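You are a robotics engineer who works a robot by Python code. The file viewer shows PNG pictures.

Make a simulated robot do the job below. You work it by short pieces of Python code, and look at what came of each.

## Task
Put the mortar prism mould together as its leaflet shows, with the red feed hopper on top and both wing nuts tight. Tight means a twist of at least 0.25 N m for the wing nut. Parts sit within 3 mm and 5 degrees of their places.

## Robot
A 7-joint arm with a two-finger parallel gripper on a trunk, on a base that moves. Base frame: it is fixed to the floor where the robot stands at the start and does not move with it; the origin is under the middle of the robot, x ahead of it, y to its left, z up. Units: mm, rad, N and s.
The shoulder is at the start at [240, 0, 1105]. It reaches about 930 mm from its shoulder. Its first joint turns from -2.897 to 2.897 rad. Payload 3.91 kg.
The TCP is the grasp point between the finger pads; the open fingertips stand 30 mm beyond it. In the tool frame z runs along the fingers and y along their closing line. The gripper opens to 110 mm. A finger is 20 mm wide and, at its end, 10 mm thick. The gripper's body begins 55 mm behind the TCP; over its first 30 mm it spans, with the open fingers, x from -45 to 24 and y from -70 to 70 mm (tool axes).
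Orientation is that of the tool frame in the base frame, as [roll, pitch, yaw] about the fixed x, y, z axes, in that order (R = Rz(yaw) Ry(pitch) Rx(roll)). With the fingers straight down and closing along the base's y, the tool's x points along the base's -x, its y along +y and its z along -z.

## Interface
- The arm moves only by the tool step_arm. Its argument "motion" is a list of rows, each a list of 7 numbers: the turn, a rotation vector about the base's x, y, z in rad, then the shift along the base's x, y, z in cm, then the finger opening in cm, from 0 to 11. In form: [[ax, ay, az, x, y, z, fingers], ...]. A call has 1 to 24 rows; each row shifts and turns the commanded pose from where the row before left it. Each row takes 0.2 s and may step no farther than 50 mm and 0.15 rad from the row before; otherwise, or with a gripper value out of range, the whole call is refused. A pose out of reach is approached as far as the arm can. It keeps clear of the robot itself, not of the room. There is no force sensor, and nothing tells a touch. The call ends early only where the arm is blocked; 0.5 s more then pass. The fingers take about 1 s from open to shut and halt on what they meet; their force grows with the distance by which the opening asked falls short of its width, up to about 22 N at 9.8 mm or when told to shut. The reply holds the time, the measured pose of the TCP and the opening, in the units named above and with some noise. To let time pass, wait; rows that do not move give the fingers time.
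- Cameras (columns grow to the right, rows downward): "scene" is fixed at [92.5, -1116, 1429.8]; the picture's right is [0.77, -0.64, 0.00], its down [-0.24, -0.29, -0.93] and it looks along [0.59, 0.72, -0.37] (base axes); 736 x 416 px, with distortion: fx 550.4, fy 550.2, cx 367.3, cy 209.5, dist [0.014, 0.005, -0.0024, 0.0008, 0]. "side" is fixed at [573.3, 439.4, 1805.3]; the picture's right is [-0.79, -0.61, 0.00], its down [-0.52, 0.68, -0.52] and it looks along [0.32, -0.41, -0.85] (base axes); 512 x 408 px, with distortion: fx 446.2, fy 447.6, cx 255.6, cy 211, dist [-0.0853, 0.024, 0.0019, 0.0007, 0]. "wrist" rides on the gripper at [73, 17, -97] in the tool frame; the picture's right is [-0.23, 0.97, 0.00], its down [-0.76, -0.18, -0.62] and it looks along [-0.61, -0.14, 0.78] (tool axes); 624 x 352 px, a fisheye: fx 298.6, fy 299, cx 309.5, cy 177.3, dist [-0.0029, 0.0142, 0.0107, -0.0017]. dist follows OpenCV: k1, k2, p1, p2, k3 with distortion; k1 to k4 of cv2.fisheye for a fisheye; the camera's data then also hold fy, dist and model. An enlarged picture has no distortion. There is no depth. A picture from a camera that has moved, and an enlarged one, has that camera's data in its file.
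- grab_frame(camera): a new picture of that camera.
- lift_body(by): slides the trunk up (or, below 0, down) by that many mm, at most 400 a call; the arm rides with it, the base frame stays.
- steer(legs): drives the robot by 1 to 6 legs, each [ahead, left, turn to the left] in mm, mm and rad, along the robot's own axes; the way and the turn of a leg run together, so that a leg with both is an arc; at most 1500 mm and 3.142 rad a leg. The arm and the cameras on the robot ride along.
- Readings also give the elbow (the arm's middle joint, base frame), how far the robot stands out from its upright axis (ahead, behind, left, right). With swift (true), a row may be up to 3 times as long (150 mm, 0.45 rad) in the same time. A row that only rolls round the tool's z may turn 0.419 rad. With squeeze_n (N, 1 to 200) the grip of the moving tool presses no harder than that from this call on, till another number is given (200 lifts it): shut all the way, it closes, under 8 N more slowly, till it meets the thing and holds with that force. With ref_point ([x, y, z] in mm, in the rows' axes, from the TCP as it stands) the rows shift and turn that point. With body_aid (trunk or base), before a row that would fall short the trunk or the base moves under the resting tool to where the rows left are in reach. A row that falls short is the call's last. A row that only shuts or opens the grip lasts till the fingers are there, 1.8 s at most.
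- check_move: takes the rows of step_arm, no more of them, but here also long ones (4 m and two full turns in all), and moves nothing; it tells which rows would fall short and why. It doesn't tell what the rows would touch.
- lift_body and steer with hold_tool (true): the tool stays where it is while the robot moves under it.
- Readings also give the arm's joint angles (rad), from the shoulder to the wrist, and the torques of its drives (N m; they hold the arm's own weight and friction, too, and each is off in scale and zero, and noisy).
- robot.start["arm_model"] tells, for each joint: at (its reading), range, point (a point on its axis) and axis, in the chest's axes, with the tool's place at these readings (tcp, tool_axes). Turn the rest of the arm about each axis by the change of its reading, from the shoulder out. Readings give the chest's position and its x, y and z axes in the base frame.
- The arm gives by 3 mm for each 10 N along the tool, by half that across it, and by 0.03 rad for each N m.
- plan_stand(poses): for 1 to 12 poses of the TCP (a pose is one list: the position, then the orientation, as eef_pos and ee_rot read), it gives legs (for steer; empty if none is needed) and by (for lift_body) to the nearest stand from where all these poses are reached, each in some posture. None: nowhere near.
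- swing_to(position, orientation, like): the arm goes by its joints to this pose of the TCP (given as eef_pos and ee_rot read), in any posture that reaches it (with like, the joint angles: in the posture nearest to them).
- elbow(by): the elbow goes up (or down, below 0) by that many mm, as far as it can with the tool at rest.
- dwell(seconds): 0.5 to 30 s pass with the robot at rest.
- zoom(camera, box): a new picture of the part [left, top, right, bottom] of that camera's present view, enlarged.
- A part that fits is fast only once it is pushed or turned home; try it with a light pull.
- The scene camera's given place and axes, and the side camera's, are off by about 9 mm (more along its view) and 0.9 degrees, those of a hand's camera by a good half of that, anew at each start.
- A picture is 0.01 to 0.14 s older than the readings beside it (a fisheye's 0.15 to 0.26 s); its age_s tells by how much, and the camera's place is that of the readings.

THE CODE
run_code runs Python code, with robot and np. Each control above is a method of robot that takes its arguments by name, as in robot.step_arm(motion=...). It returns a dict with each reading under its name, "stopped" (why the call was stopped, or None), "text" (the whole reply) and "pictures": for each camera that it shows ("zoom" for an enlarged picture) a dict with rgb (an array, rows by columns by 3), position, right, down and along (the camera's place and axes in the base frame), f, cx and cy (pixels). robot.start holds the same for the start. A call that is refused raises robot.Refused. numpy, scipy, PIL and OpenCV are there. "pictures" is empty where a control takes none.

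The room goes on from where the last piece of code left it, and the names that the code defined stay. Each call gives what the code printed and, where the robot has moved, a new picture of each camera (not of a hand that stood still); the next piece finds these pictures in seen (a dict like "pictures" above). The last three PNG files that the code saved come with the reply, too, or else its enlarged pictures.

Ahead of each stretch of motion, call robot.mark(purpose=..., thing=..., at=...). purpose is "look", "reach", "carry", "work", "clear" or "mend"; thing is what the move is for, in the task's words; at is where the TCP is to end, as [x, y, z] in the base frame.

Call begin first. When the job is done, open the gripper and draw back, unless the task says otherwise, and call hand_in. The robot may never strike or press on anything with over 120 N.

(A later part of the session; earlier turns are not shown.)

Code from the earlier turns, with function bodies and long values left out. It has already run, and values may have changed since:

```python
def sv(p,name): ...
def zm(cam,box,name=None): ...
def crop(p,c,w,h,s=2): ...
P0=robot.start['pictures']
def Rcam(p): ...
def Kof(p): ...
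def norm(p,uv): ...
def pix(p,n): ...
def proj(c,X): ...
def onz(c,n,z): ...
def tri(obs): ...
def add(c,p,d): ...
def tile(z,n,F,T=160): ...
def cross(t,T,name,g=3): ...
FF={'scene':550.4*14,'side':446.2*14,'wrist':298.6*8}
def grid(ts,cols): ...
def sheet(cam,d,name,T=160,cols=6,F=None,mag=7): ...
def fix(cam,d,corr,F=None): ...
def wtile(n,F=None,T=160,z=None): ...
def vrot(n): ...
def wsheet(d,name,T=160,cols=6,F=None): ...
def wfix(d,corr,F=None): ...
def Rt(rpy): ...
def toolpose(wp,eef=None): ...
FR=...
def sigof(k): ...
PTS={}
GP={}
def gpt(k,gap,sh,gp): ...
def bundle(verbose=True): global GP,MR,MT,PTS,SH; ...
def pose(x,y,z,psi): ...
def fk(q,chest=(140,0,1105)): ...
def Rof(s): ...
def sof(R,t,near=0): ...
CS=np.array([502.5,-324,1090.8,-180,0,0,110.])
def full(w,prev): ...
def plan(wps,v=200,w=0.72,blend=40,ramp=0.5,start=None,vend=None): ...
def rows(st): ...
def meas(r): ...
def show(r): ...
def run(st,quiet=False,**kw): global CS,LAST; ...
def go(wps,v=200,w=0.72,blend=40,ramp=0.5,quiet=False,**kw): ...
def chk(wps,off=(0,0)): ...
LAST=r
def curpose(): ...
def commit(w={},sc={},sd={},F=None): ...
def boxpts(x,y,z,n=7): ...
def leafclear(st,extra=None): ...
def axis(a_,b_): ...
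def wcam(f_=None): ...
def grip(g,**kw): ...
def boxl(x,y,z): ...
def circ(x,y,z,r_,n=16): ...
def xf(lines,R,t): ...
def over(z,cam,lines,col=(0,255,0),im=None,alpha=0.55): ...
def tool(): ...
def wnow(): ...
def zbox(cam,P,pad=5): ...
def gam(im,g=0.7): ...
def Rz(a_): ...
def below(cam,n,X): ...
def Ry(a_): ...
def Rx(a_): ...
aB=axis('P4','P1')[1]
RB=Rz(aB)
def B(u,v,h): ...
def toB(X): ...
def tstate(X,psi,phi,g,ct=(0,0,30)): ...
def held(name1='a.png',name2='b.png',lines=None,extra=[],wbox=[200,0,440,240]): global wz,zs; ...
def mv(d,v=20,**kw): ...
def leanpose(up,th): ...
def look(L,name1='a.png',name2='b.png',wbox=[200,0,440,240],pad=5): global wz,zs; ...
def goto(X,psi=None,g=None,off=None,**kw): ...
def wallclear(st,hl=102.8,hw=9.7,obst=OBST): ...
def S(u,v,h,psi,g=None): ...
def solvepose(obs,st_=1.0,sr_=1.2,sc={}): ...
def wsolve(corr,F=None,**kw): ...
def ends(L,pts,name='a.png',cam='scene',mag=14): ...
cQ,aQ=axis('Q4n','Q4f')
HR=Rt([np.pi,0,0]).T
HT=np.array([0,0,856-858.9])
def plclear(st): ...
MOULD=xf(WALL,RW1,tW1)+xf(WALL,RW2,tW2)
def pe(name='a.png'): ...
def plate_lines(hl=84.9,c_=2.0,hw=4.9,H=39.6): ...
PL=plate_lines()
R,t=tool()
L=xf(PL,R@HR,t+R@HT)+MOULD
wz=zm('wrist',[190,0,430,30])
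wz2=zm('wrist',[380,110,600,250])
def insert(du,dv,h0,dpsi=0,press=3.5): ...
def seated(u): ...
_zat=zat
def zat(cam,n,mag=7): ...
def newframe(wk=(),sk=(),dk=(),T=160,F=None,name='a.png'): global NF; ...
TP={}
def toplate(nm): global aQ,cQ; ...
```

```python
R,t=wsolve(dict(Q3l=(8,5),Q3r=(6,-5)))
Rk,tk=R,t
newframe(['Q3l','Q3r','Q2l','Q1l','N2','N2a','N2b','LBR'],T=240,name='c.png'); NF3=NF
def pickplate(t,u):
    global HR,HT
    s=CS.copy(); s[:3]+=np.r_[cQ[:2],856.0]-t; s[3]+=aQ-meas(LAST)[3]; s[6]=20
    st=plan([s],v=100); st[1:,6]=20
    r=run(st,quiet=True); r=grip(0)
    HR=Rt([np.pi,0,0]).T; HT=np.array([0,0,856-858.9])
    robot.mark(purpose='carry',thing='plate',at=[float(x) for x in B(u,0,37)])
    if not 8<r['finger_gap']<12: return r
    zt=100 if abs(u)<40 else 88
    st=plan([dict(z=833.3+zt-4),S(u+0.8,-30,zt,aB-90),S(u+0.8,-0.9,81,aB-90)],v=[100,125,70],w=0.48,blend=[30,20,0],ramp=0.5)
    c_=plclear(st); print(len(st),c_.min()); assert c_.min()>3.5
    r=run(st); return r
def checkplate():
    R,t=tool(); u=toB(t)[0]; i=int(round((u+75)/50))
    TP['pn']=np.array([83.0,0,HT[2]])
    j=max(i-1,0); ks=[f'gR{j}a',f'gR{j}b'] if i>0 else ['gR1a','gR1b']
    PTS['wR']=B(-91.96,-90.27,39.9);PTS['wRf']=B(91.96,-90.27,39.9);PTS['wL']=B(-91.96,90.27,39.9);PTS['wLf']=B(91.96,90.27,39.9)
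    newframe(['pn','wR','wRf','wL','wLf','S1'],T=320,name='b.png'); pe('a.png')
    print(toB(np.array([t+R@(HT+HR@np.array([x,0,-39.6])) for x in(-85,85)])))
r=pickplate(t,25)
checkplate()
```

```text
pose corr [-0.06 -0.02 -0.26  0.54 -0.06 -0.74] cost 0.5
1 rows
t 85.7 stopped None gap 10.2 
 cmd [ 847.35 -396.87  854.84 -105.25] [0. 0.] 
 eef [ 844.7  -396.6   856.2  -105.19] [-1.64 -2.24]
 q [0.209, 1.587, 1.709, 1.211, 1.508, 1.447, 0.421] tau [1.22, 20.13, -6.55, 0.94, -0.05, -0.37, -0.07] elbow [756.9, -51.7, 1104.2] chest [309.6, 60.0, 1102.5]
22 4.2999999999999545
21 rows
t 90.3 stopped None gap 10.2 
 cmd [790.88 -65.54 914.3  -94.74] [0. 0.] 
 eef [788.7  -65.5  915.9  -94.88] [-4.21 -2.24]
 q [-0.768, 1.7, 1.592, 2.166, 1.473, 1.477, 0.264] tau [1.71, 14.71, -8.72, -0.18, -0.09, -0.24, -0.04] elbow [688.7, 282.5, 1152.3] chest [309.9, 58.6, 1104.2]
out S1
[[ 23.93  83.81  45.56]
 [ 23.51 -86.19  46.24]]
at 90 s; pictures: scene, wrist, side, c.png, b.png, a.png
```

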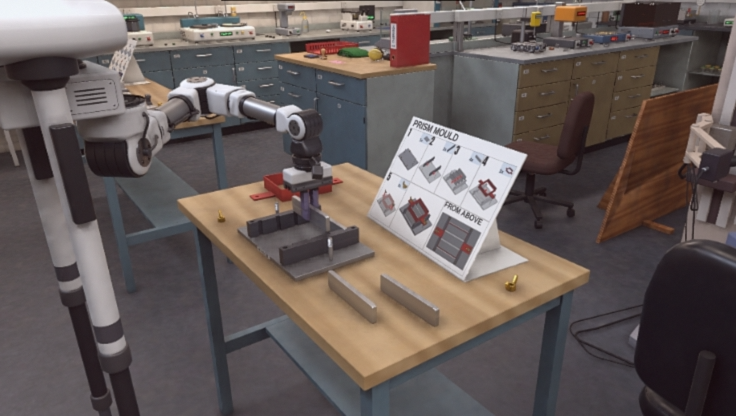

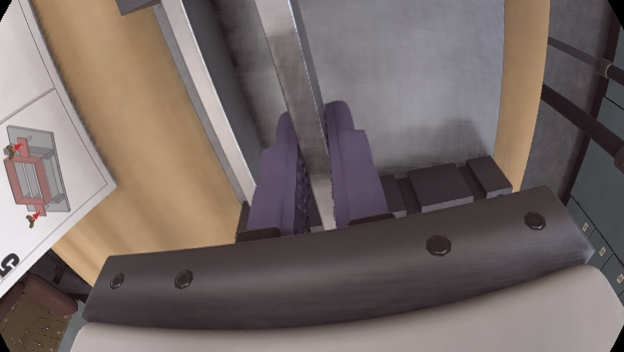

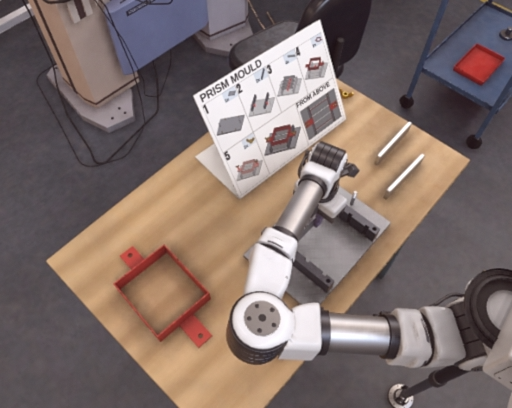

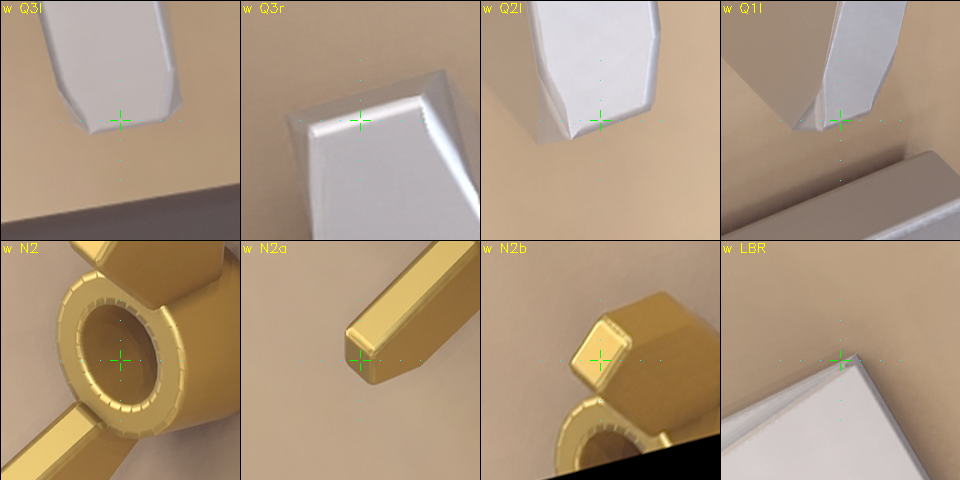

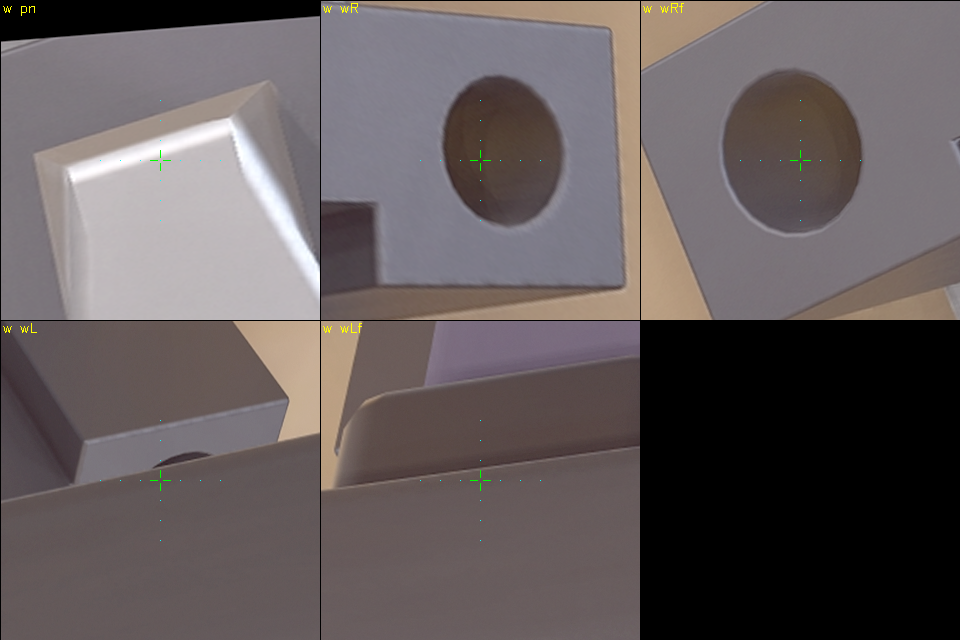

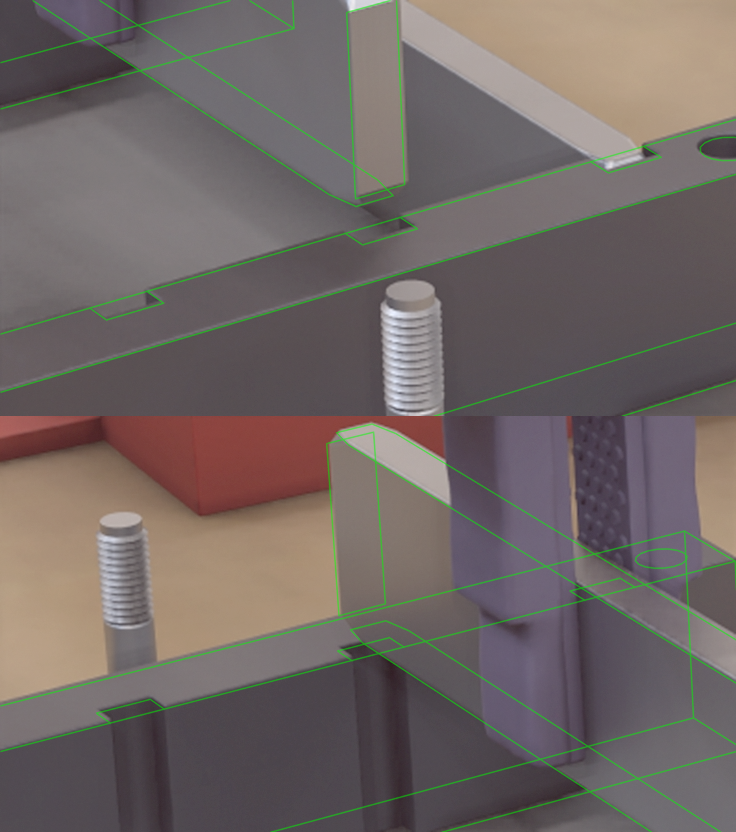

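```python
def platefix(corr,pn):
    R,t=wsolve(corr)
    d={'pn':NF['wrist']['pn']}; wfix(d,{'pn':pn})
    ray=MR@np.r_[d['pn'],1]; X=MT+ray*(HT[2]-MT[2])/ray[2]; print('near end in tool',X)
    ht=HT+[X[0]-83.1,0,0]
    E=toB(np.array([t+R@(ht+np.array([x,X[1]*(x>0),39.6])) for x in(-85,85)])); print(E); return E
E=platefix(dict(wR=(24,-9),wRf=(-8,-8)),(-10,-11))
c_=E.mean(0); dpsi=np.rad2deg((E[0,0]-E[1,0])/170); print(c_,dpsi)
```

```text
pose corr [ 0.23 -0.22  0.06  0.76  0.36 -1.75] cost 2.0
near end in tool [83.54 -0.26 -2.9 ]
[[ 24.66  83.81  43.84]
 [ 24.51 -86.19  44.48]]
[24.59 -1.19 44.16] 0.05053662085561771
at 90 s; pictures: none, as the robot has not moved
```

```python
r=insert(0.7,1.0,45.2,0.05,press=3)
seated(25)
```

```text
10 rows
t 92.7 stopped None gap 10.2 
 cmd [791.66 -64.6  866.1  -94.69] [0. 0.] 
 eef [790.1  -64.5  870.3  -94.94] [-3.21 -2.32]
 q [-0.756, 1.649, 1.695, 2.162, 1.574, 1.422, 0.258] tau [1.72, 12.84, -5.5, 1.03, -0.09, -0.5, -0.07] elbow [695.0, 283.5, 1130.5] chest [309.4, 58.8, 1104.5]
[24.94  0.07 37.  ]
at 93 s; pictures: scene, wrist, side, a.png
```

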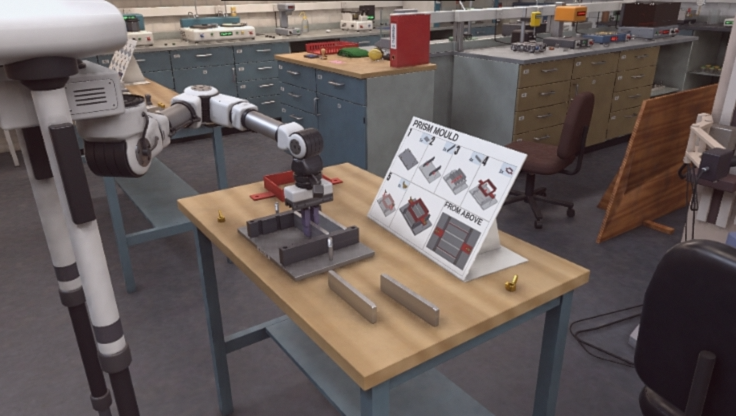

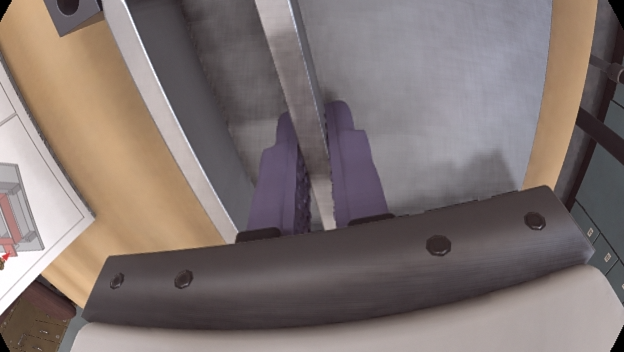

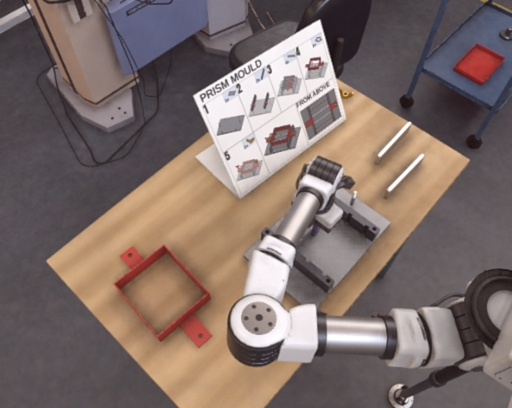

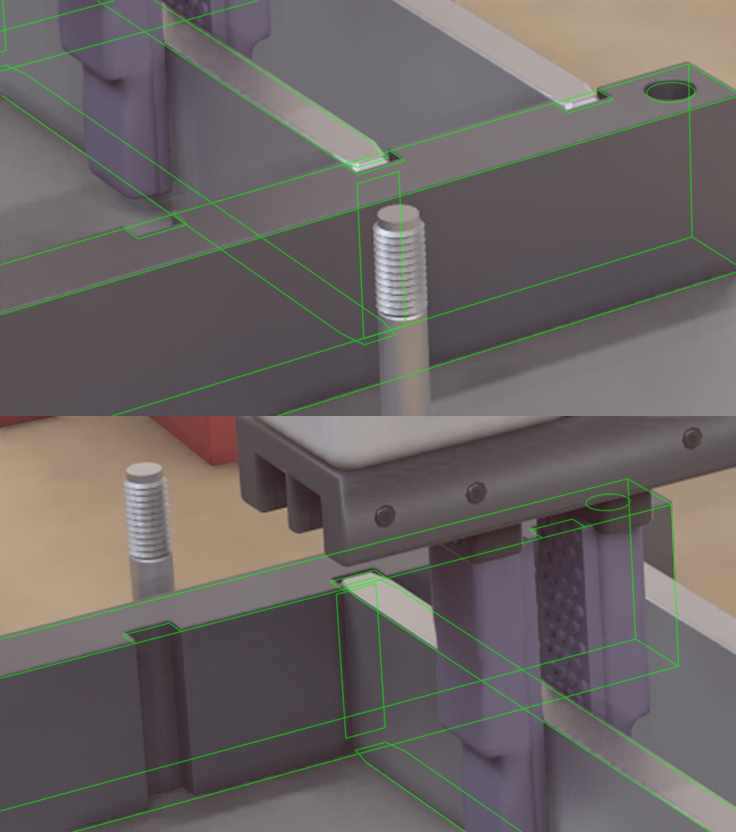

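```python
NFk=NF; NF=NF3
commit(dict(Q3l=(8,5),Q3r=(6,-5),Q2l=(10,5),Q1l=(5,1),N2=(0,-5),N2a=(1,-3),N2b=(1,-4)))
for f_ in FR: f_['st']=0.9
save={k:PTS.pop(k) for k in list(PTS) if k[0] in 'gw'}
bundle(verbose=['P1','S1','S2','N1','N2','N2a','N2b','Q1l','Q1r','Q2l','Q2r','Hn','Hf'])
PTS.update(save)
r=toplate('Q2')
```

```text
cost 32.91758252076771 n 154
scene [-2.23 14.8  -4.73  7.78 -5.82 -3.14] side [-0.72  1.15  8.65  0.74  0.58  1.35] 
mount [ -1.68 -10.33   2.73  -5.22  -5.13   2.06] [0.82 0.94 1.57 0.31 0.27 0.79] SH [ 9.65  0.72 29.92]
 fr 0 [-0.51  0.16 -0.26  0.06  0.28  0.2 ]
 fr 1 [ 0.4   0.43  0.65 -0.18  0.22 -0.18]
 fr 2 [-0.06 -1.11 -0.55  0.18 -0.44  0.2 ]
 fr 3 [-0.17 -0.13 -0.19 -0.43  0.02  0.08]
 fr 4 [-0.12 -0.14  0.58  0.23 -0.   -0.28]
worst [('wrist1', 'Q4f', np.float64(2.1)), ('scene1', 'S2', np.float64(1.8)), ('wrist1', 'H4', np.float64(1.7)), ('scene', 'S1', np.float64(1.3)), ('scene', 'N1a', np.float64(1.3)), ('wrist0', 'Q4f', np.float64(1.2)), ('scene', 'B', np.float64(1.1)), ('scene', 'Q4f', np.float64(1.1))]
Hf [1104.77  255.95  825.09] [0.98 1.03 0.95]
Hn [838.17 297.09 825.09] [0.89 0.96 0.95]
N1 [676.6  207.05 831.33] [0.8  0.85 0.92]
N2 [ 978.73 -533.06  831.35] [0.8  0.75 0.91]
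N2a [ 999.11 -529.61  844.08] [0.82 0.76 0.9 ]
N2b [ 958.19 -536.39  844.11] [0.77 0.74 0.9 ]
P1 [ 849.25 -160.16  850.71] [0.47 0.48 0.89]
Q1l [ 695.26 -275.56  858.77] [0.51 0.52 0.89]
Q1r [ 676.74 -441.26  858.75] [0.64 0.65 0.89]
Q2l [ 770.9  -358.8   858.77] [0.53 0.53 0.89]
Q2r [ 759.72 -525.25  858.75] [0.73 0.74 0.89]
S1 [ 753.97 -196.99  888.75] [0.44 0.45 0.88]
S2 [776.47  71.85 888.73] [0.61 0.65 0.88]
gLED [  5.83 -55.69 -87.94]
gs1 [ 23.16  46.26 -64.36]
gs2 [ 23.21  25.2  -64.42]
gs3 [ 23.33 -25.62 -64.43]
gs4 [ 23.38 -46.44 -64.46]
[ 765.31 -442.03  858.76] -93.84179144700286
(np.float64(139.3), array([ 766.31, -442.53,  902.  ,  -93.84]))
15 rows
t 96.9 stopped None gap 23.9 
 cmd [ 766.31 -442.53  902.    -93.84] [0. 0.] 
 eef [ 765.6  -442.2   902.3   -93.62] [1.04 0.53]
 q [0.309, 1.656, 1.674, 1.3, 1.461, 1.496, 0.035] tau [1.06, 19.66, -6.97, 0.49, -0.02, -0.4, -0.05] elbow [740.9, -82.7, 1132.9] chest [309.0, 60.4, 1105.0]
at 97 s; pictures: scene, wrist, side, a.png
```

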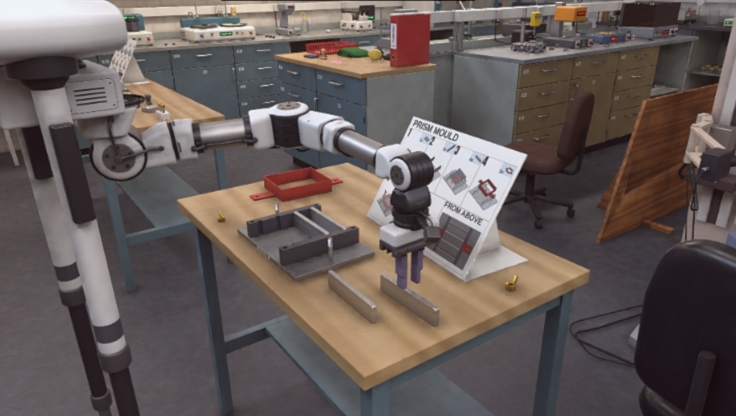

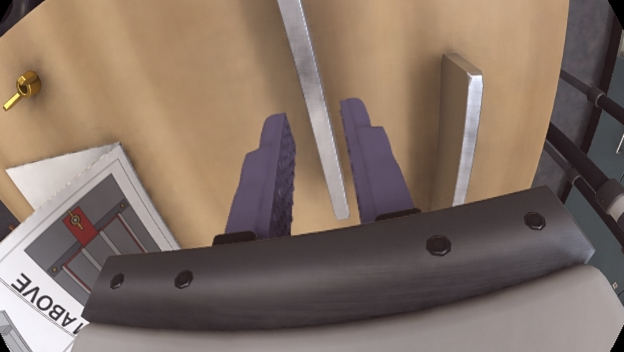

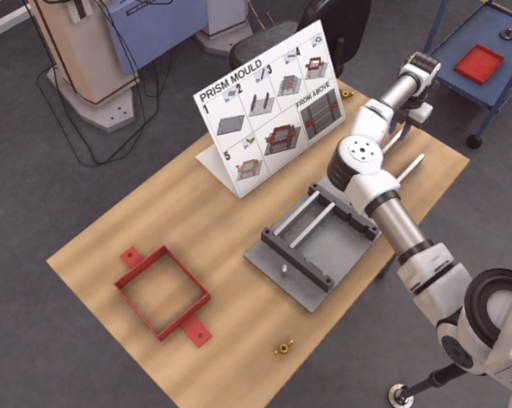

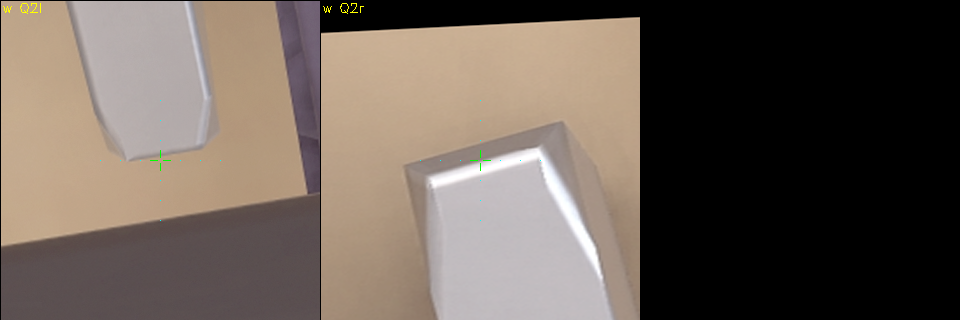

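```python
R,t=wsolve(dict(Q2l=(5,-7),Q2r=(4,6)))
r=pickplate(t,-25)
checkplate()
```

```text
pose corr [ 0.11 -0.02 -0.71  0.22 -0.3   0.86] cost 1.1
1 rows
t 99.0 stopped None gap 9.6 
 cmd [ 765.8  -442.06  854.84  -94.06] [0. 0.] 
 eef [ 763.5  -441.7   856.1   -94.08] [ 4.96 -0.76]
 q [0.314, 1.595, 1.721, 1.295, 1.506, 1.435, 0.038] tau [1.48, 19.94, -7.0, 0.69, -0.11, -0.31, 0.04] elbow [741.7, -84.0, 1107.6] chest [309.0, 60.4, 1105.0]
24 4.2999999999999545
23 rows
t 104.0 stopped None gap 9.6 
 cmd [741.05 -61.41 914.3  -94.74] [0. 0.] 
 eef [740.9  -61.   917.   -94.82] [-1.05 -0.51]
 q [-0.812, 1.71, 1.578, 2.32, 1.475, 1.471, 0.152] tau [1.13, 12.78, -7.64, -0.05, -0.02, -0.3, 0.01] elbow [678.6, 294.8, 1152.7] chest [308.9, 59.9, 1103.0]
out S1
[[-24.23  84.46  46.92]
 [-24.48 -85.54  47.09]]
at 104 s; pictures: scene, wrist, side, b.png, a.png
```

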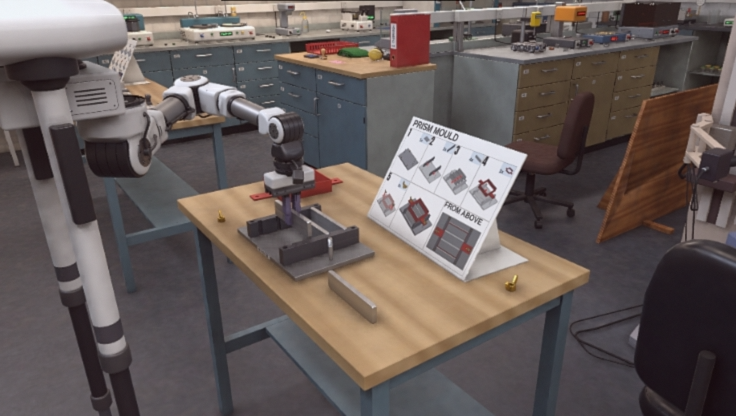

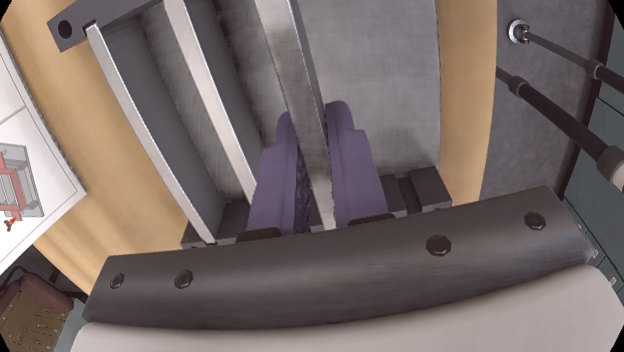

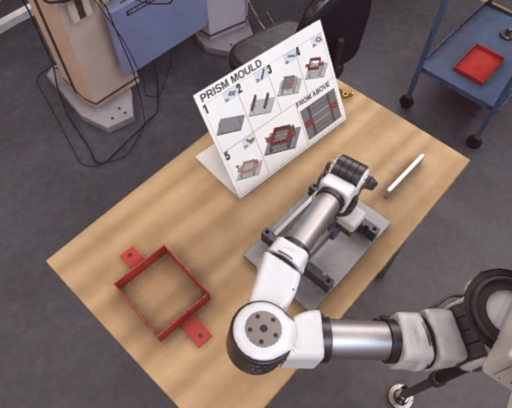

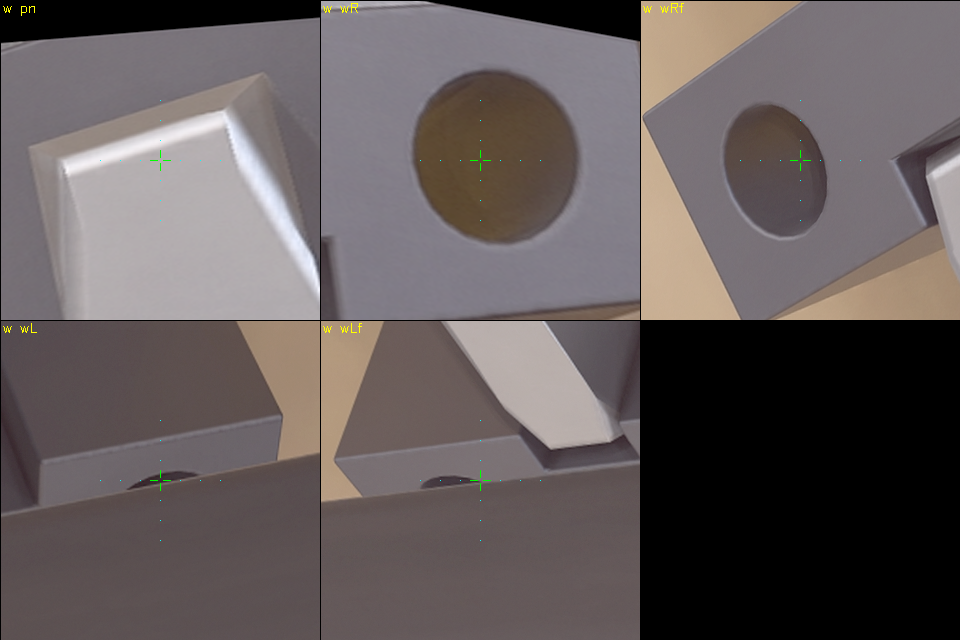

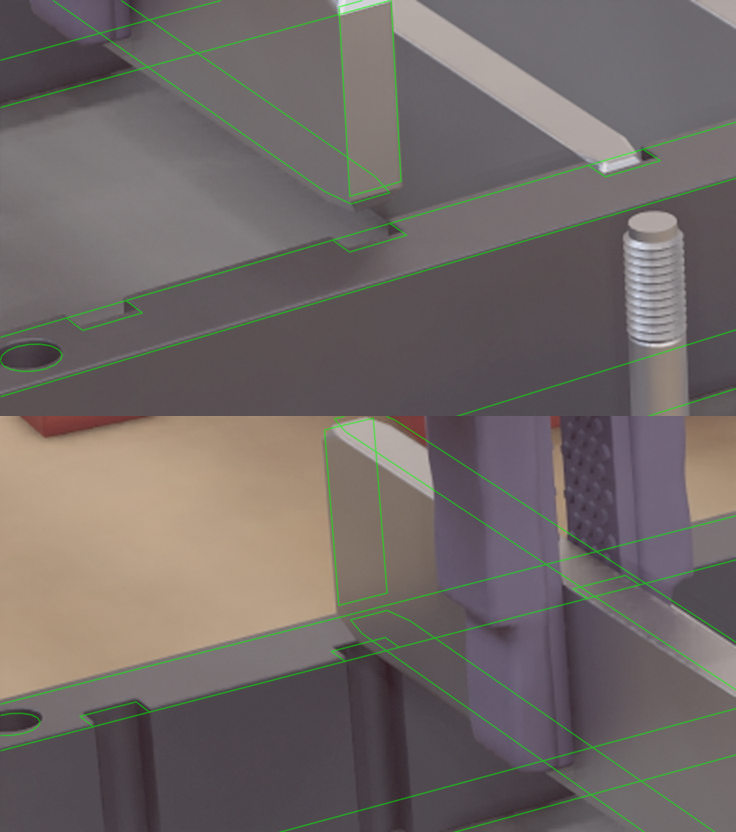

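```python
E=platefix(dict(wR=(17,-3),wRf=(-25,11)),(-15,-19))
c_=E.mean(0); dpsi=np.rad2deg((E[0,0]-E[1,0])/170); print(c_,dpsi)
du,dv=-25-c_[0],-c_[1]
assert abs(du)<2 and abs(dv)<2.5
r=insert(du,dv,45.5,dpsi,press=3)
seated(-25)
```

```text
pose corr [ 0.37  0.29  0.38 -0.1  -0.26 -2.79] cost 4.5
near end in tool [83.9  -0.36 -2.9 ]
[[-24.36  83.4   44.15]
 [-24.18 -86.6   44.27]]
[-24.27  -1.6   44.21] -0.059889953823224346
10 rows
t 106.2 stopped None gap 9.6 
 cmd [740.45 -59.75 865.8  -94.8 ] [0. 0.] 
 eef [739.6 -58.9 871.9 -95. ] [ 2.85 -1.85]
 q [-0.803, 1.639, 1.698, 2.318, 1.609, 1.433, 0.143] tau [1.85, 11.11, -3.99, 1.1, -0.08, -0.37, -0.11] elbow [683.9, 294.3, 1125.1] chest [309.8, 60.9, 1106.8]
[-25.85   1.48  38.6 ]
at 106 s; pictures: scene, wrist, side, a.png
```

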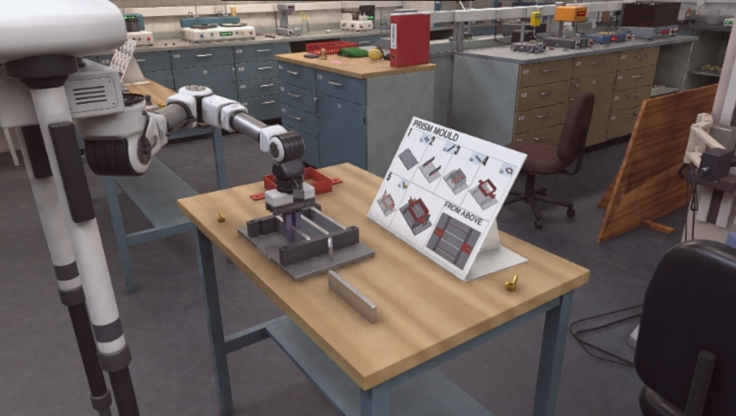

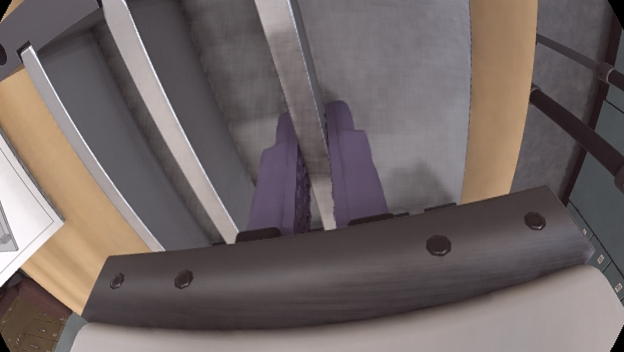

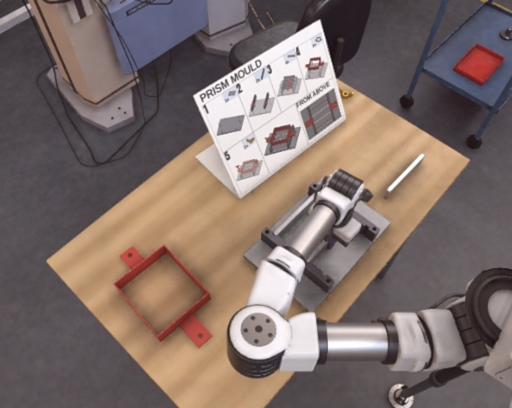

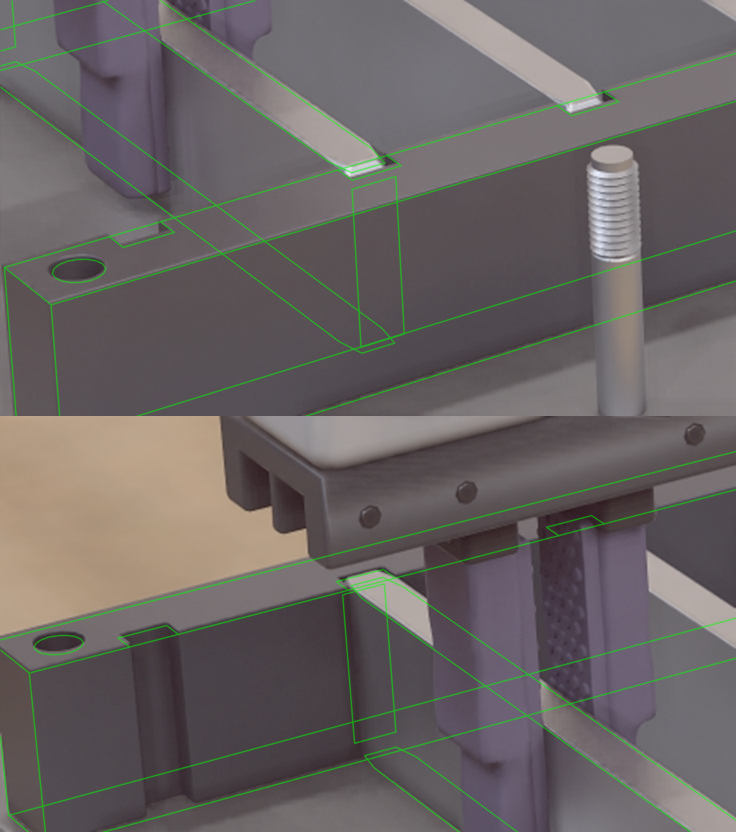

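```python
r=toplate('Q1')
```

```text
[ 686.   -358.41  858.76] -96.37711237625325
(np.float64(200.2), array([740.45, -59.75, 865.8 , -94.8 ]))
14 rows
t 110.3 stopped None gap 23.9 
 cmd [ 687.   -358.91  902.    -96.38] [0. 0.] 
 eef [ 688.1  -359.4   903.2   -96.37] [3.16 1.25]
 q [0.091, 1.684, 1.656, 1.801, 1.478, 1.464, -0.199] tau [1.17, 16.16, -7.67, 0.6, -0.02, -0.35, -0.02] elbow [764.9, -7.3, 1145.1] chest [308.4, 60.0, 1105.7]
at 110 s; pictures: scene, wrist, side, a.png
```

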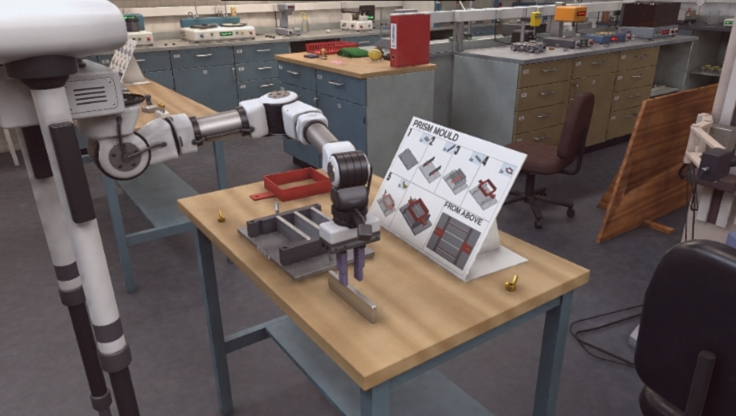

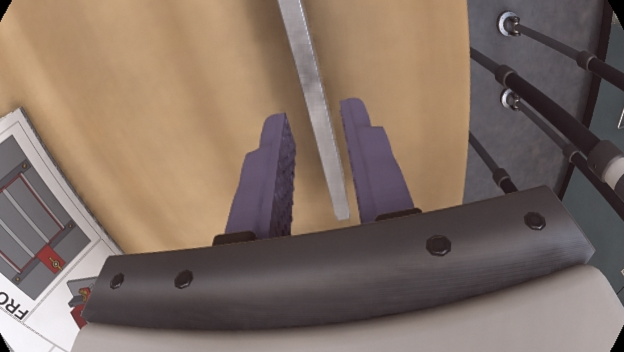

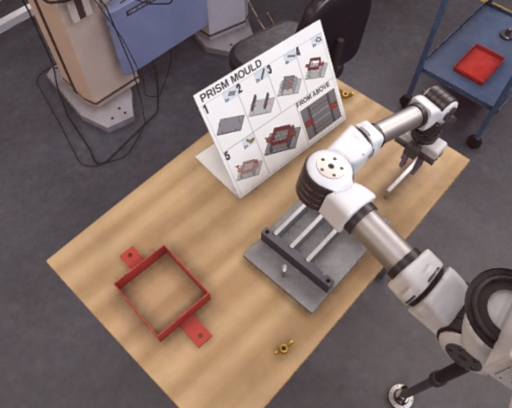

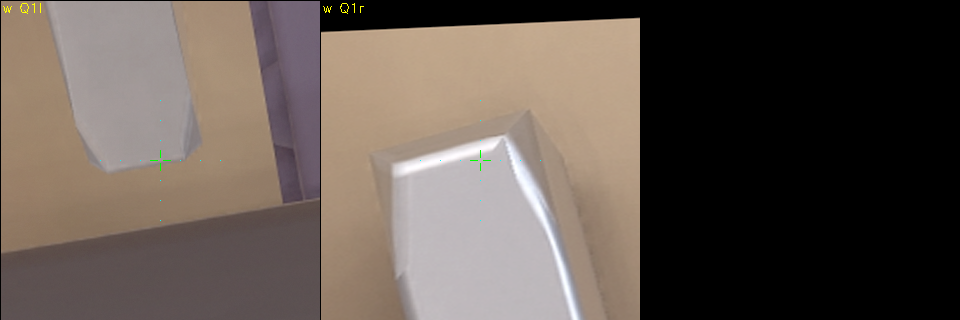

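```python
R,t=wsolve(dict(Q1l=(-14,5),Q1r=(-31,-5)))
r=pickplate(t,-75)
checkplate()
```

```text
pose corr [ 0.05  0.08 -0.73 -1.33  0.78 -0.83] cost 2.2
1 rows
t 112.5 stopped None gap 10.1 
 cmd [ 686.23 -358.7   855.63  -96.38] [0. 0.] 
 eef [ 685.7  -357.6   857.9   -96.49] [1.06 0.48]
 q [0.099, 1.628, 1.728, 1.796, 1.548, 1.407, -0.208] tau [1.31, 15.83, -6.96, 0.67, -0.06, -0.3, 0.02] elbow [763.2, -8.0, 1123.1] chest [308.3, 60.1, 1105.7]
19 4.2999999999999545
18 rows
t 116.5 stopped None gap 10.1 
 cmd [691.22 -57.28 914.3  -94.74] [0. 0.] 
 eef [690.1 -56.7 916.  -95. ] [0.49 5.57]
 q [-0.845, 1.721, 1.569, 2.468, 1.471, 1.456, 0.042] tau [1.14, 12.28, -7.24, 0.18, -0.17, -0.29, 0.04] elbow [671.1, 301.4, 1158.0] chest [308.7, 60.0, 1105.3]
[[-75.19  84.58  46.  ]
 [-75.95 -85.42  46.  ]]
at 117 s; pictures: scene, wrist, side, b.png, a.png
```

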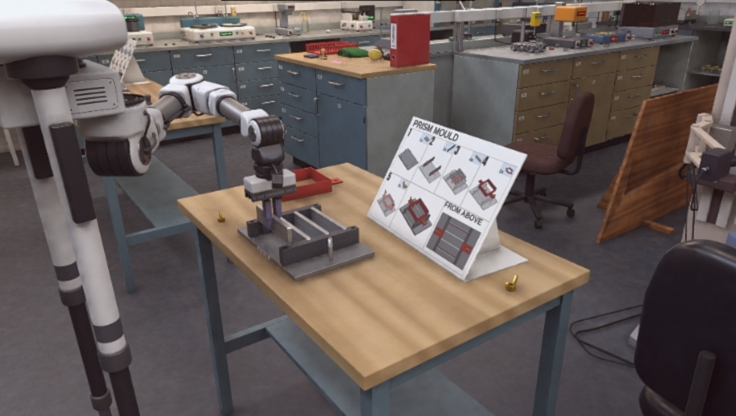

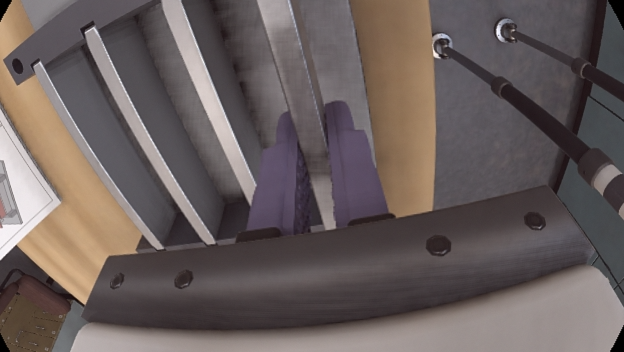

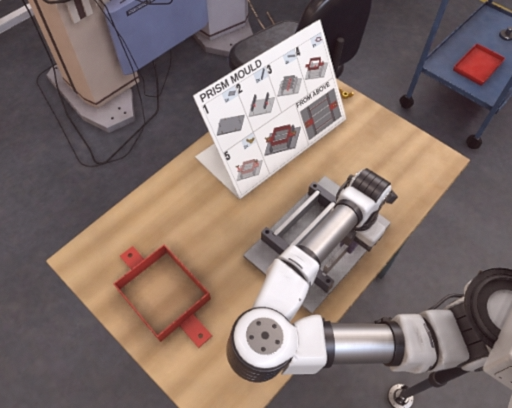

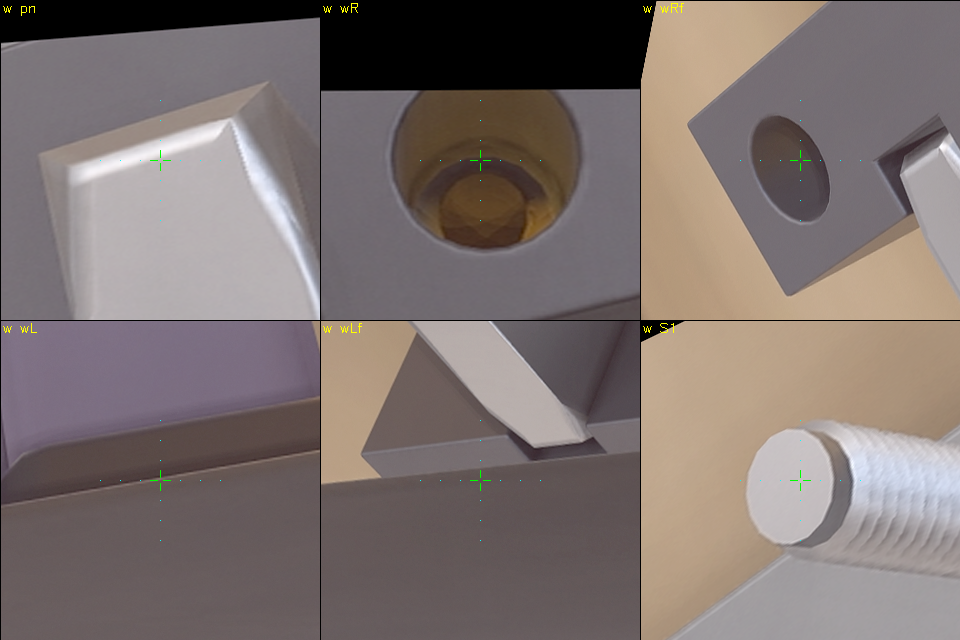

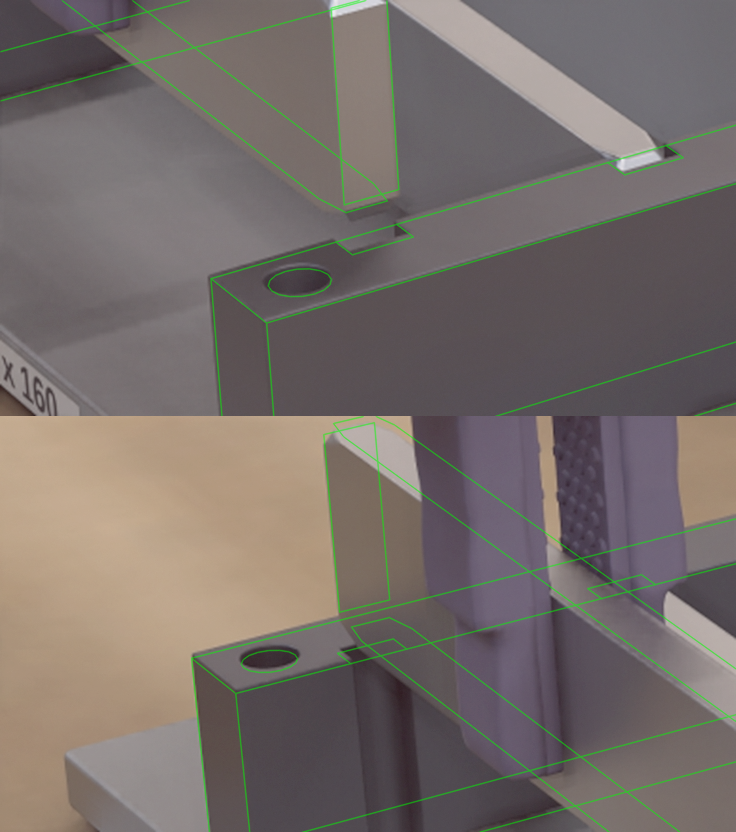

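```python
E=platefix(dict(wR=(7,-5),wRf=(-10,9),S1=(-10,7)),(-9,-10))
c_=E.mean(0); dpsi=np.rad2deg((E[0,0]-E[1,0])/170); print(c_,dpsi)
du,dv=-75-c_[0],-c_[1]
assert abs(du)<2 and abs(dv)<2.5
r=insert(du,dv,44.7,dpsi,press=3)
seated(-75)
zh=zm('side',[105,235,225,355]); sv(zh,'b.png')
```

```text
pose corr [ 0.24  0.17 -0.86  0.27 -0.34 -1.46] cost 4.8
near end in tool [83.49 -0.23 -2.9 ]
[[-74.83  83.88  44.56]
 [-75.5  -86.12  44.52]]
[-75.17  -1.12  44.54] 0.22686716334081408
9 rows
t 118.6 stopped None gap 10.1 
 cmd [691.47 -56.17 866.6  -94.51] [0. 0.] 
 eef [689.6  -56.6  869.1  -94.65] [-17.73   4.04]
 q [-0.843, 1.667, 1.71, 2.47, 1.618, 1.389, 0.03] tau [0.92, 12.71, -4.09, 0.83, -0.08, 0.7, -0.14] elbow [674.8, 305.7, 1137.7] chest [309.7, 59.7, 1105.2]
[-75.87  -0.36  35.8 ]
at 119 s; pictures: scene, wrist, side, a.png, b.png
```

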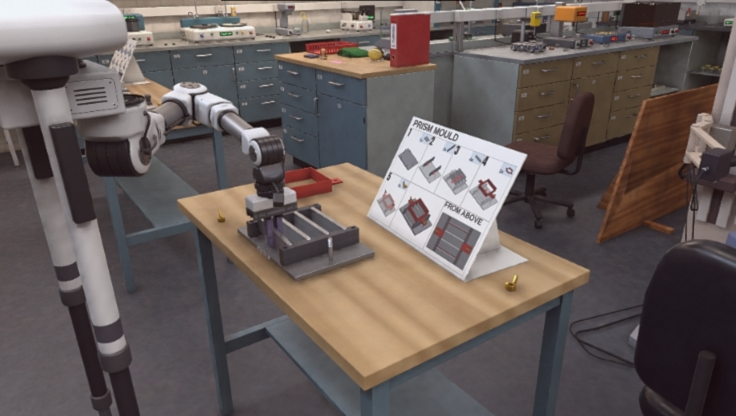

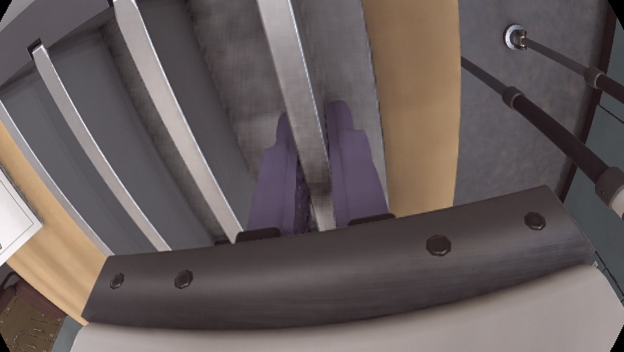

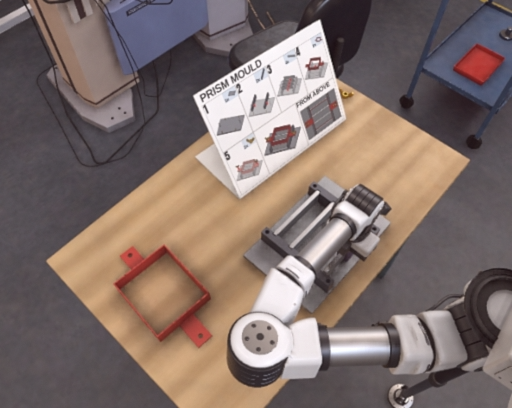

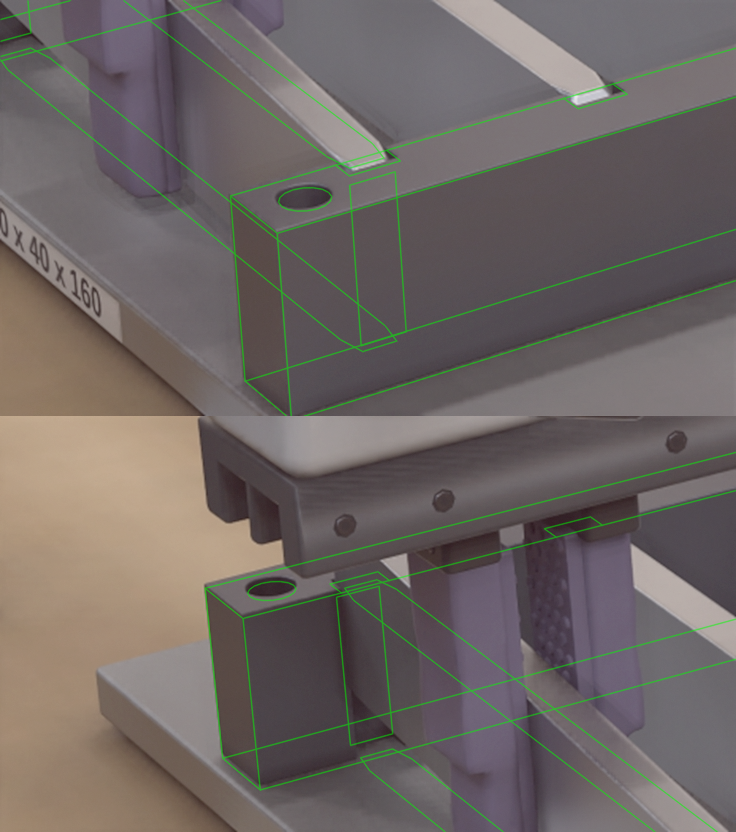

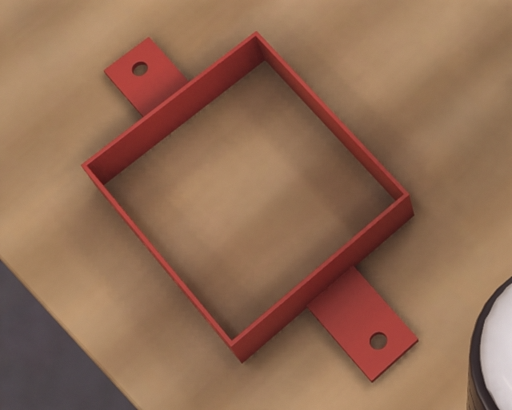

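```python
za=zat('scene',proj('scene',B(-75,82,25)),16); zb=zat('scene',proj('scene',B(-75,-82,30)),16)
sv(np.vstack([gam(za['rgb'],0.6),gam(zb['rgb'],0.6)]),'a.png')
zc=zat('side',proj('side',B(-75,82,40)),10); sv(over(zc,'side',MOULD,im=gam(zc['rgb'])),'b.png')
wz=zm('wrist',[150,0,450,24]); sv(gam(wz['rgb']),'c.png')
print(LAST['text'])
```

```text
t: 118.6
eef_pos: [689.6, -56.6, 869.1]
ee_rot: [3.139, -0.018, -1.652]
finger_gap: 10.1
joint angles: [-0.843, 1.667, 1.71, 2.47, 1.618, 1.389, 0.03]
joint torques: [0.92, 12.71, -4.09, 0.83, -0.08, 0.7, -0.14]
elbow: [674.8, 305.7, 1137.7]
joints allow a turn about the tool's z of: [2.967, -2.967]
trunk travel left (down, up): [-620.0, 63.0]
robot x, y, heading: [167.5, 56.0, 0.002]
stands out: [583.0, 340.0, 340.0, 340.0]
chest position: [309.7, 59.7, 1105.2]
chest axes: [[1.0, 0.0, -0.0003], [0.0, 1.0, -0.0001], [0.0003, 0.0001, 1.0]]
at 119 s; pictures: a.png, b.png, c.png
```

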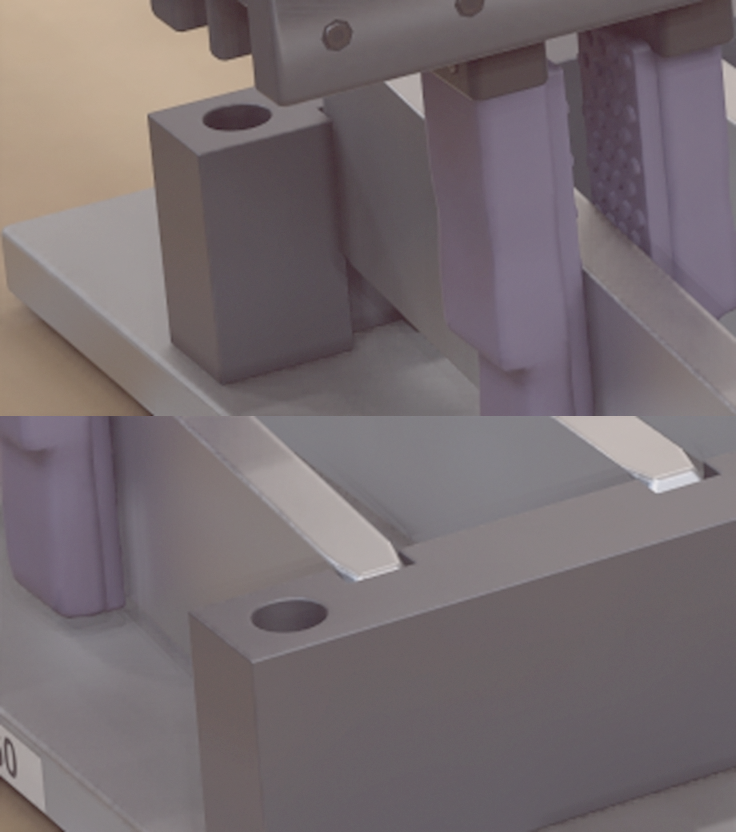

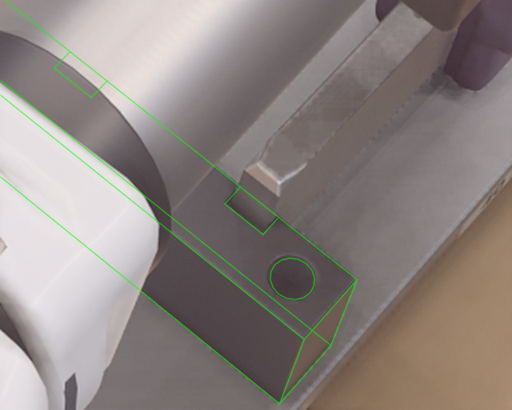

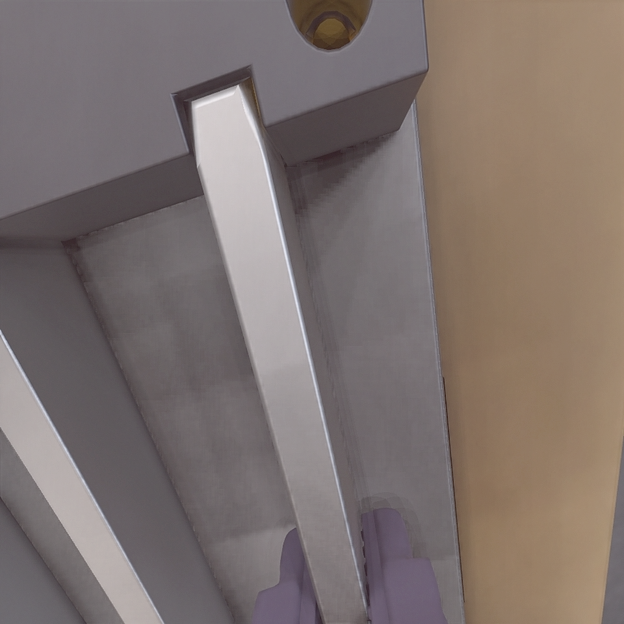

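```python
robot.mark(purpose='mend',thing='last plate',at=[float(x) for x in B(-75,0,35)])
r=run(np.array([CS,CS,CS,CS]),squeeze_n=2.5)
seated(-75)
```

```text
3 rows
t 119.6 stopped None gap 10.2 
 cmd [691.47 -56.17 866.6  -94.51] [0. 0.] 
 eef [688.4  -55.8  868.8  -94.82] [-3.94  0.93]
 q [-0.831, 1.67, 1.719, 2.466, 1.623, 1.396, 0.023] tau [0.86, 12.22, -6.43, 1.44, -0.22, -0.25, -0.01] elbow [677.2, 301.1, 1137.4] chest [310.0, 60.7, 1105.8]
at 120 s; pictures: scene, wrist, side, a.png
```

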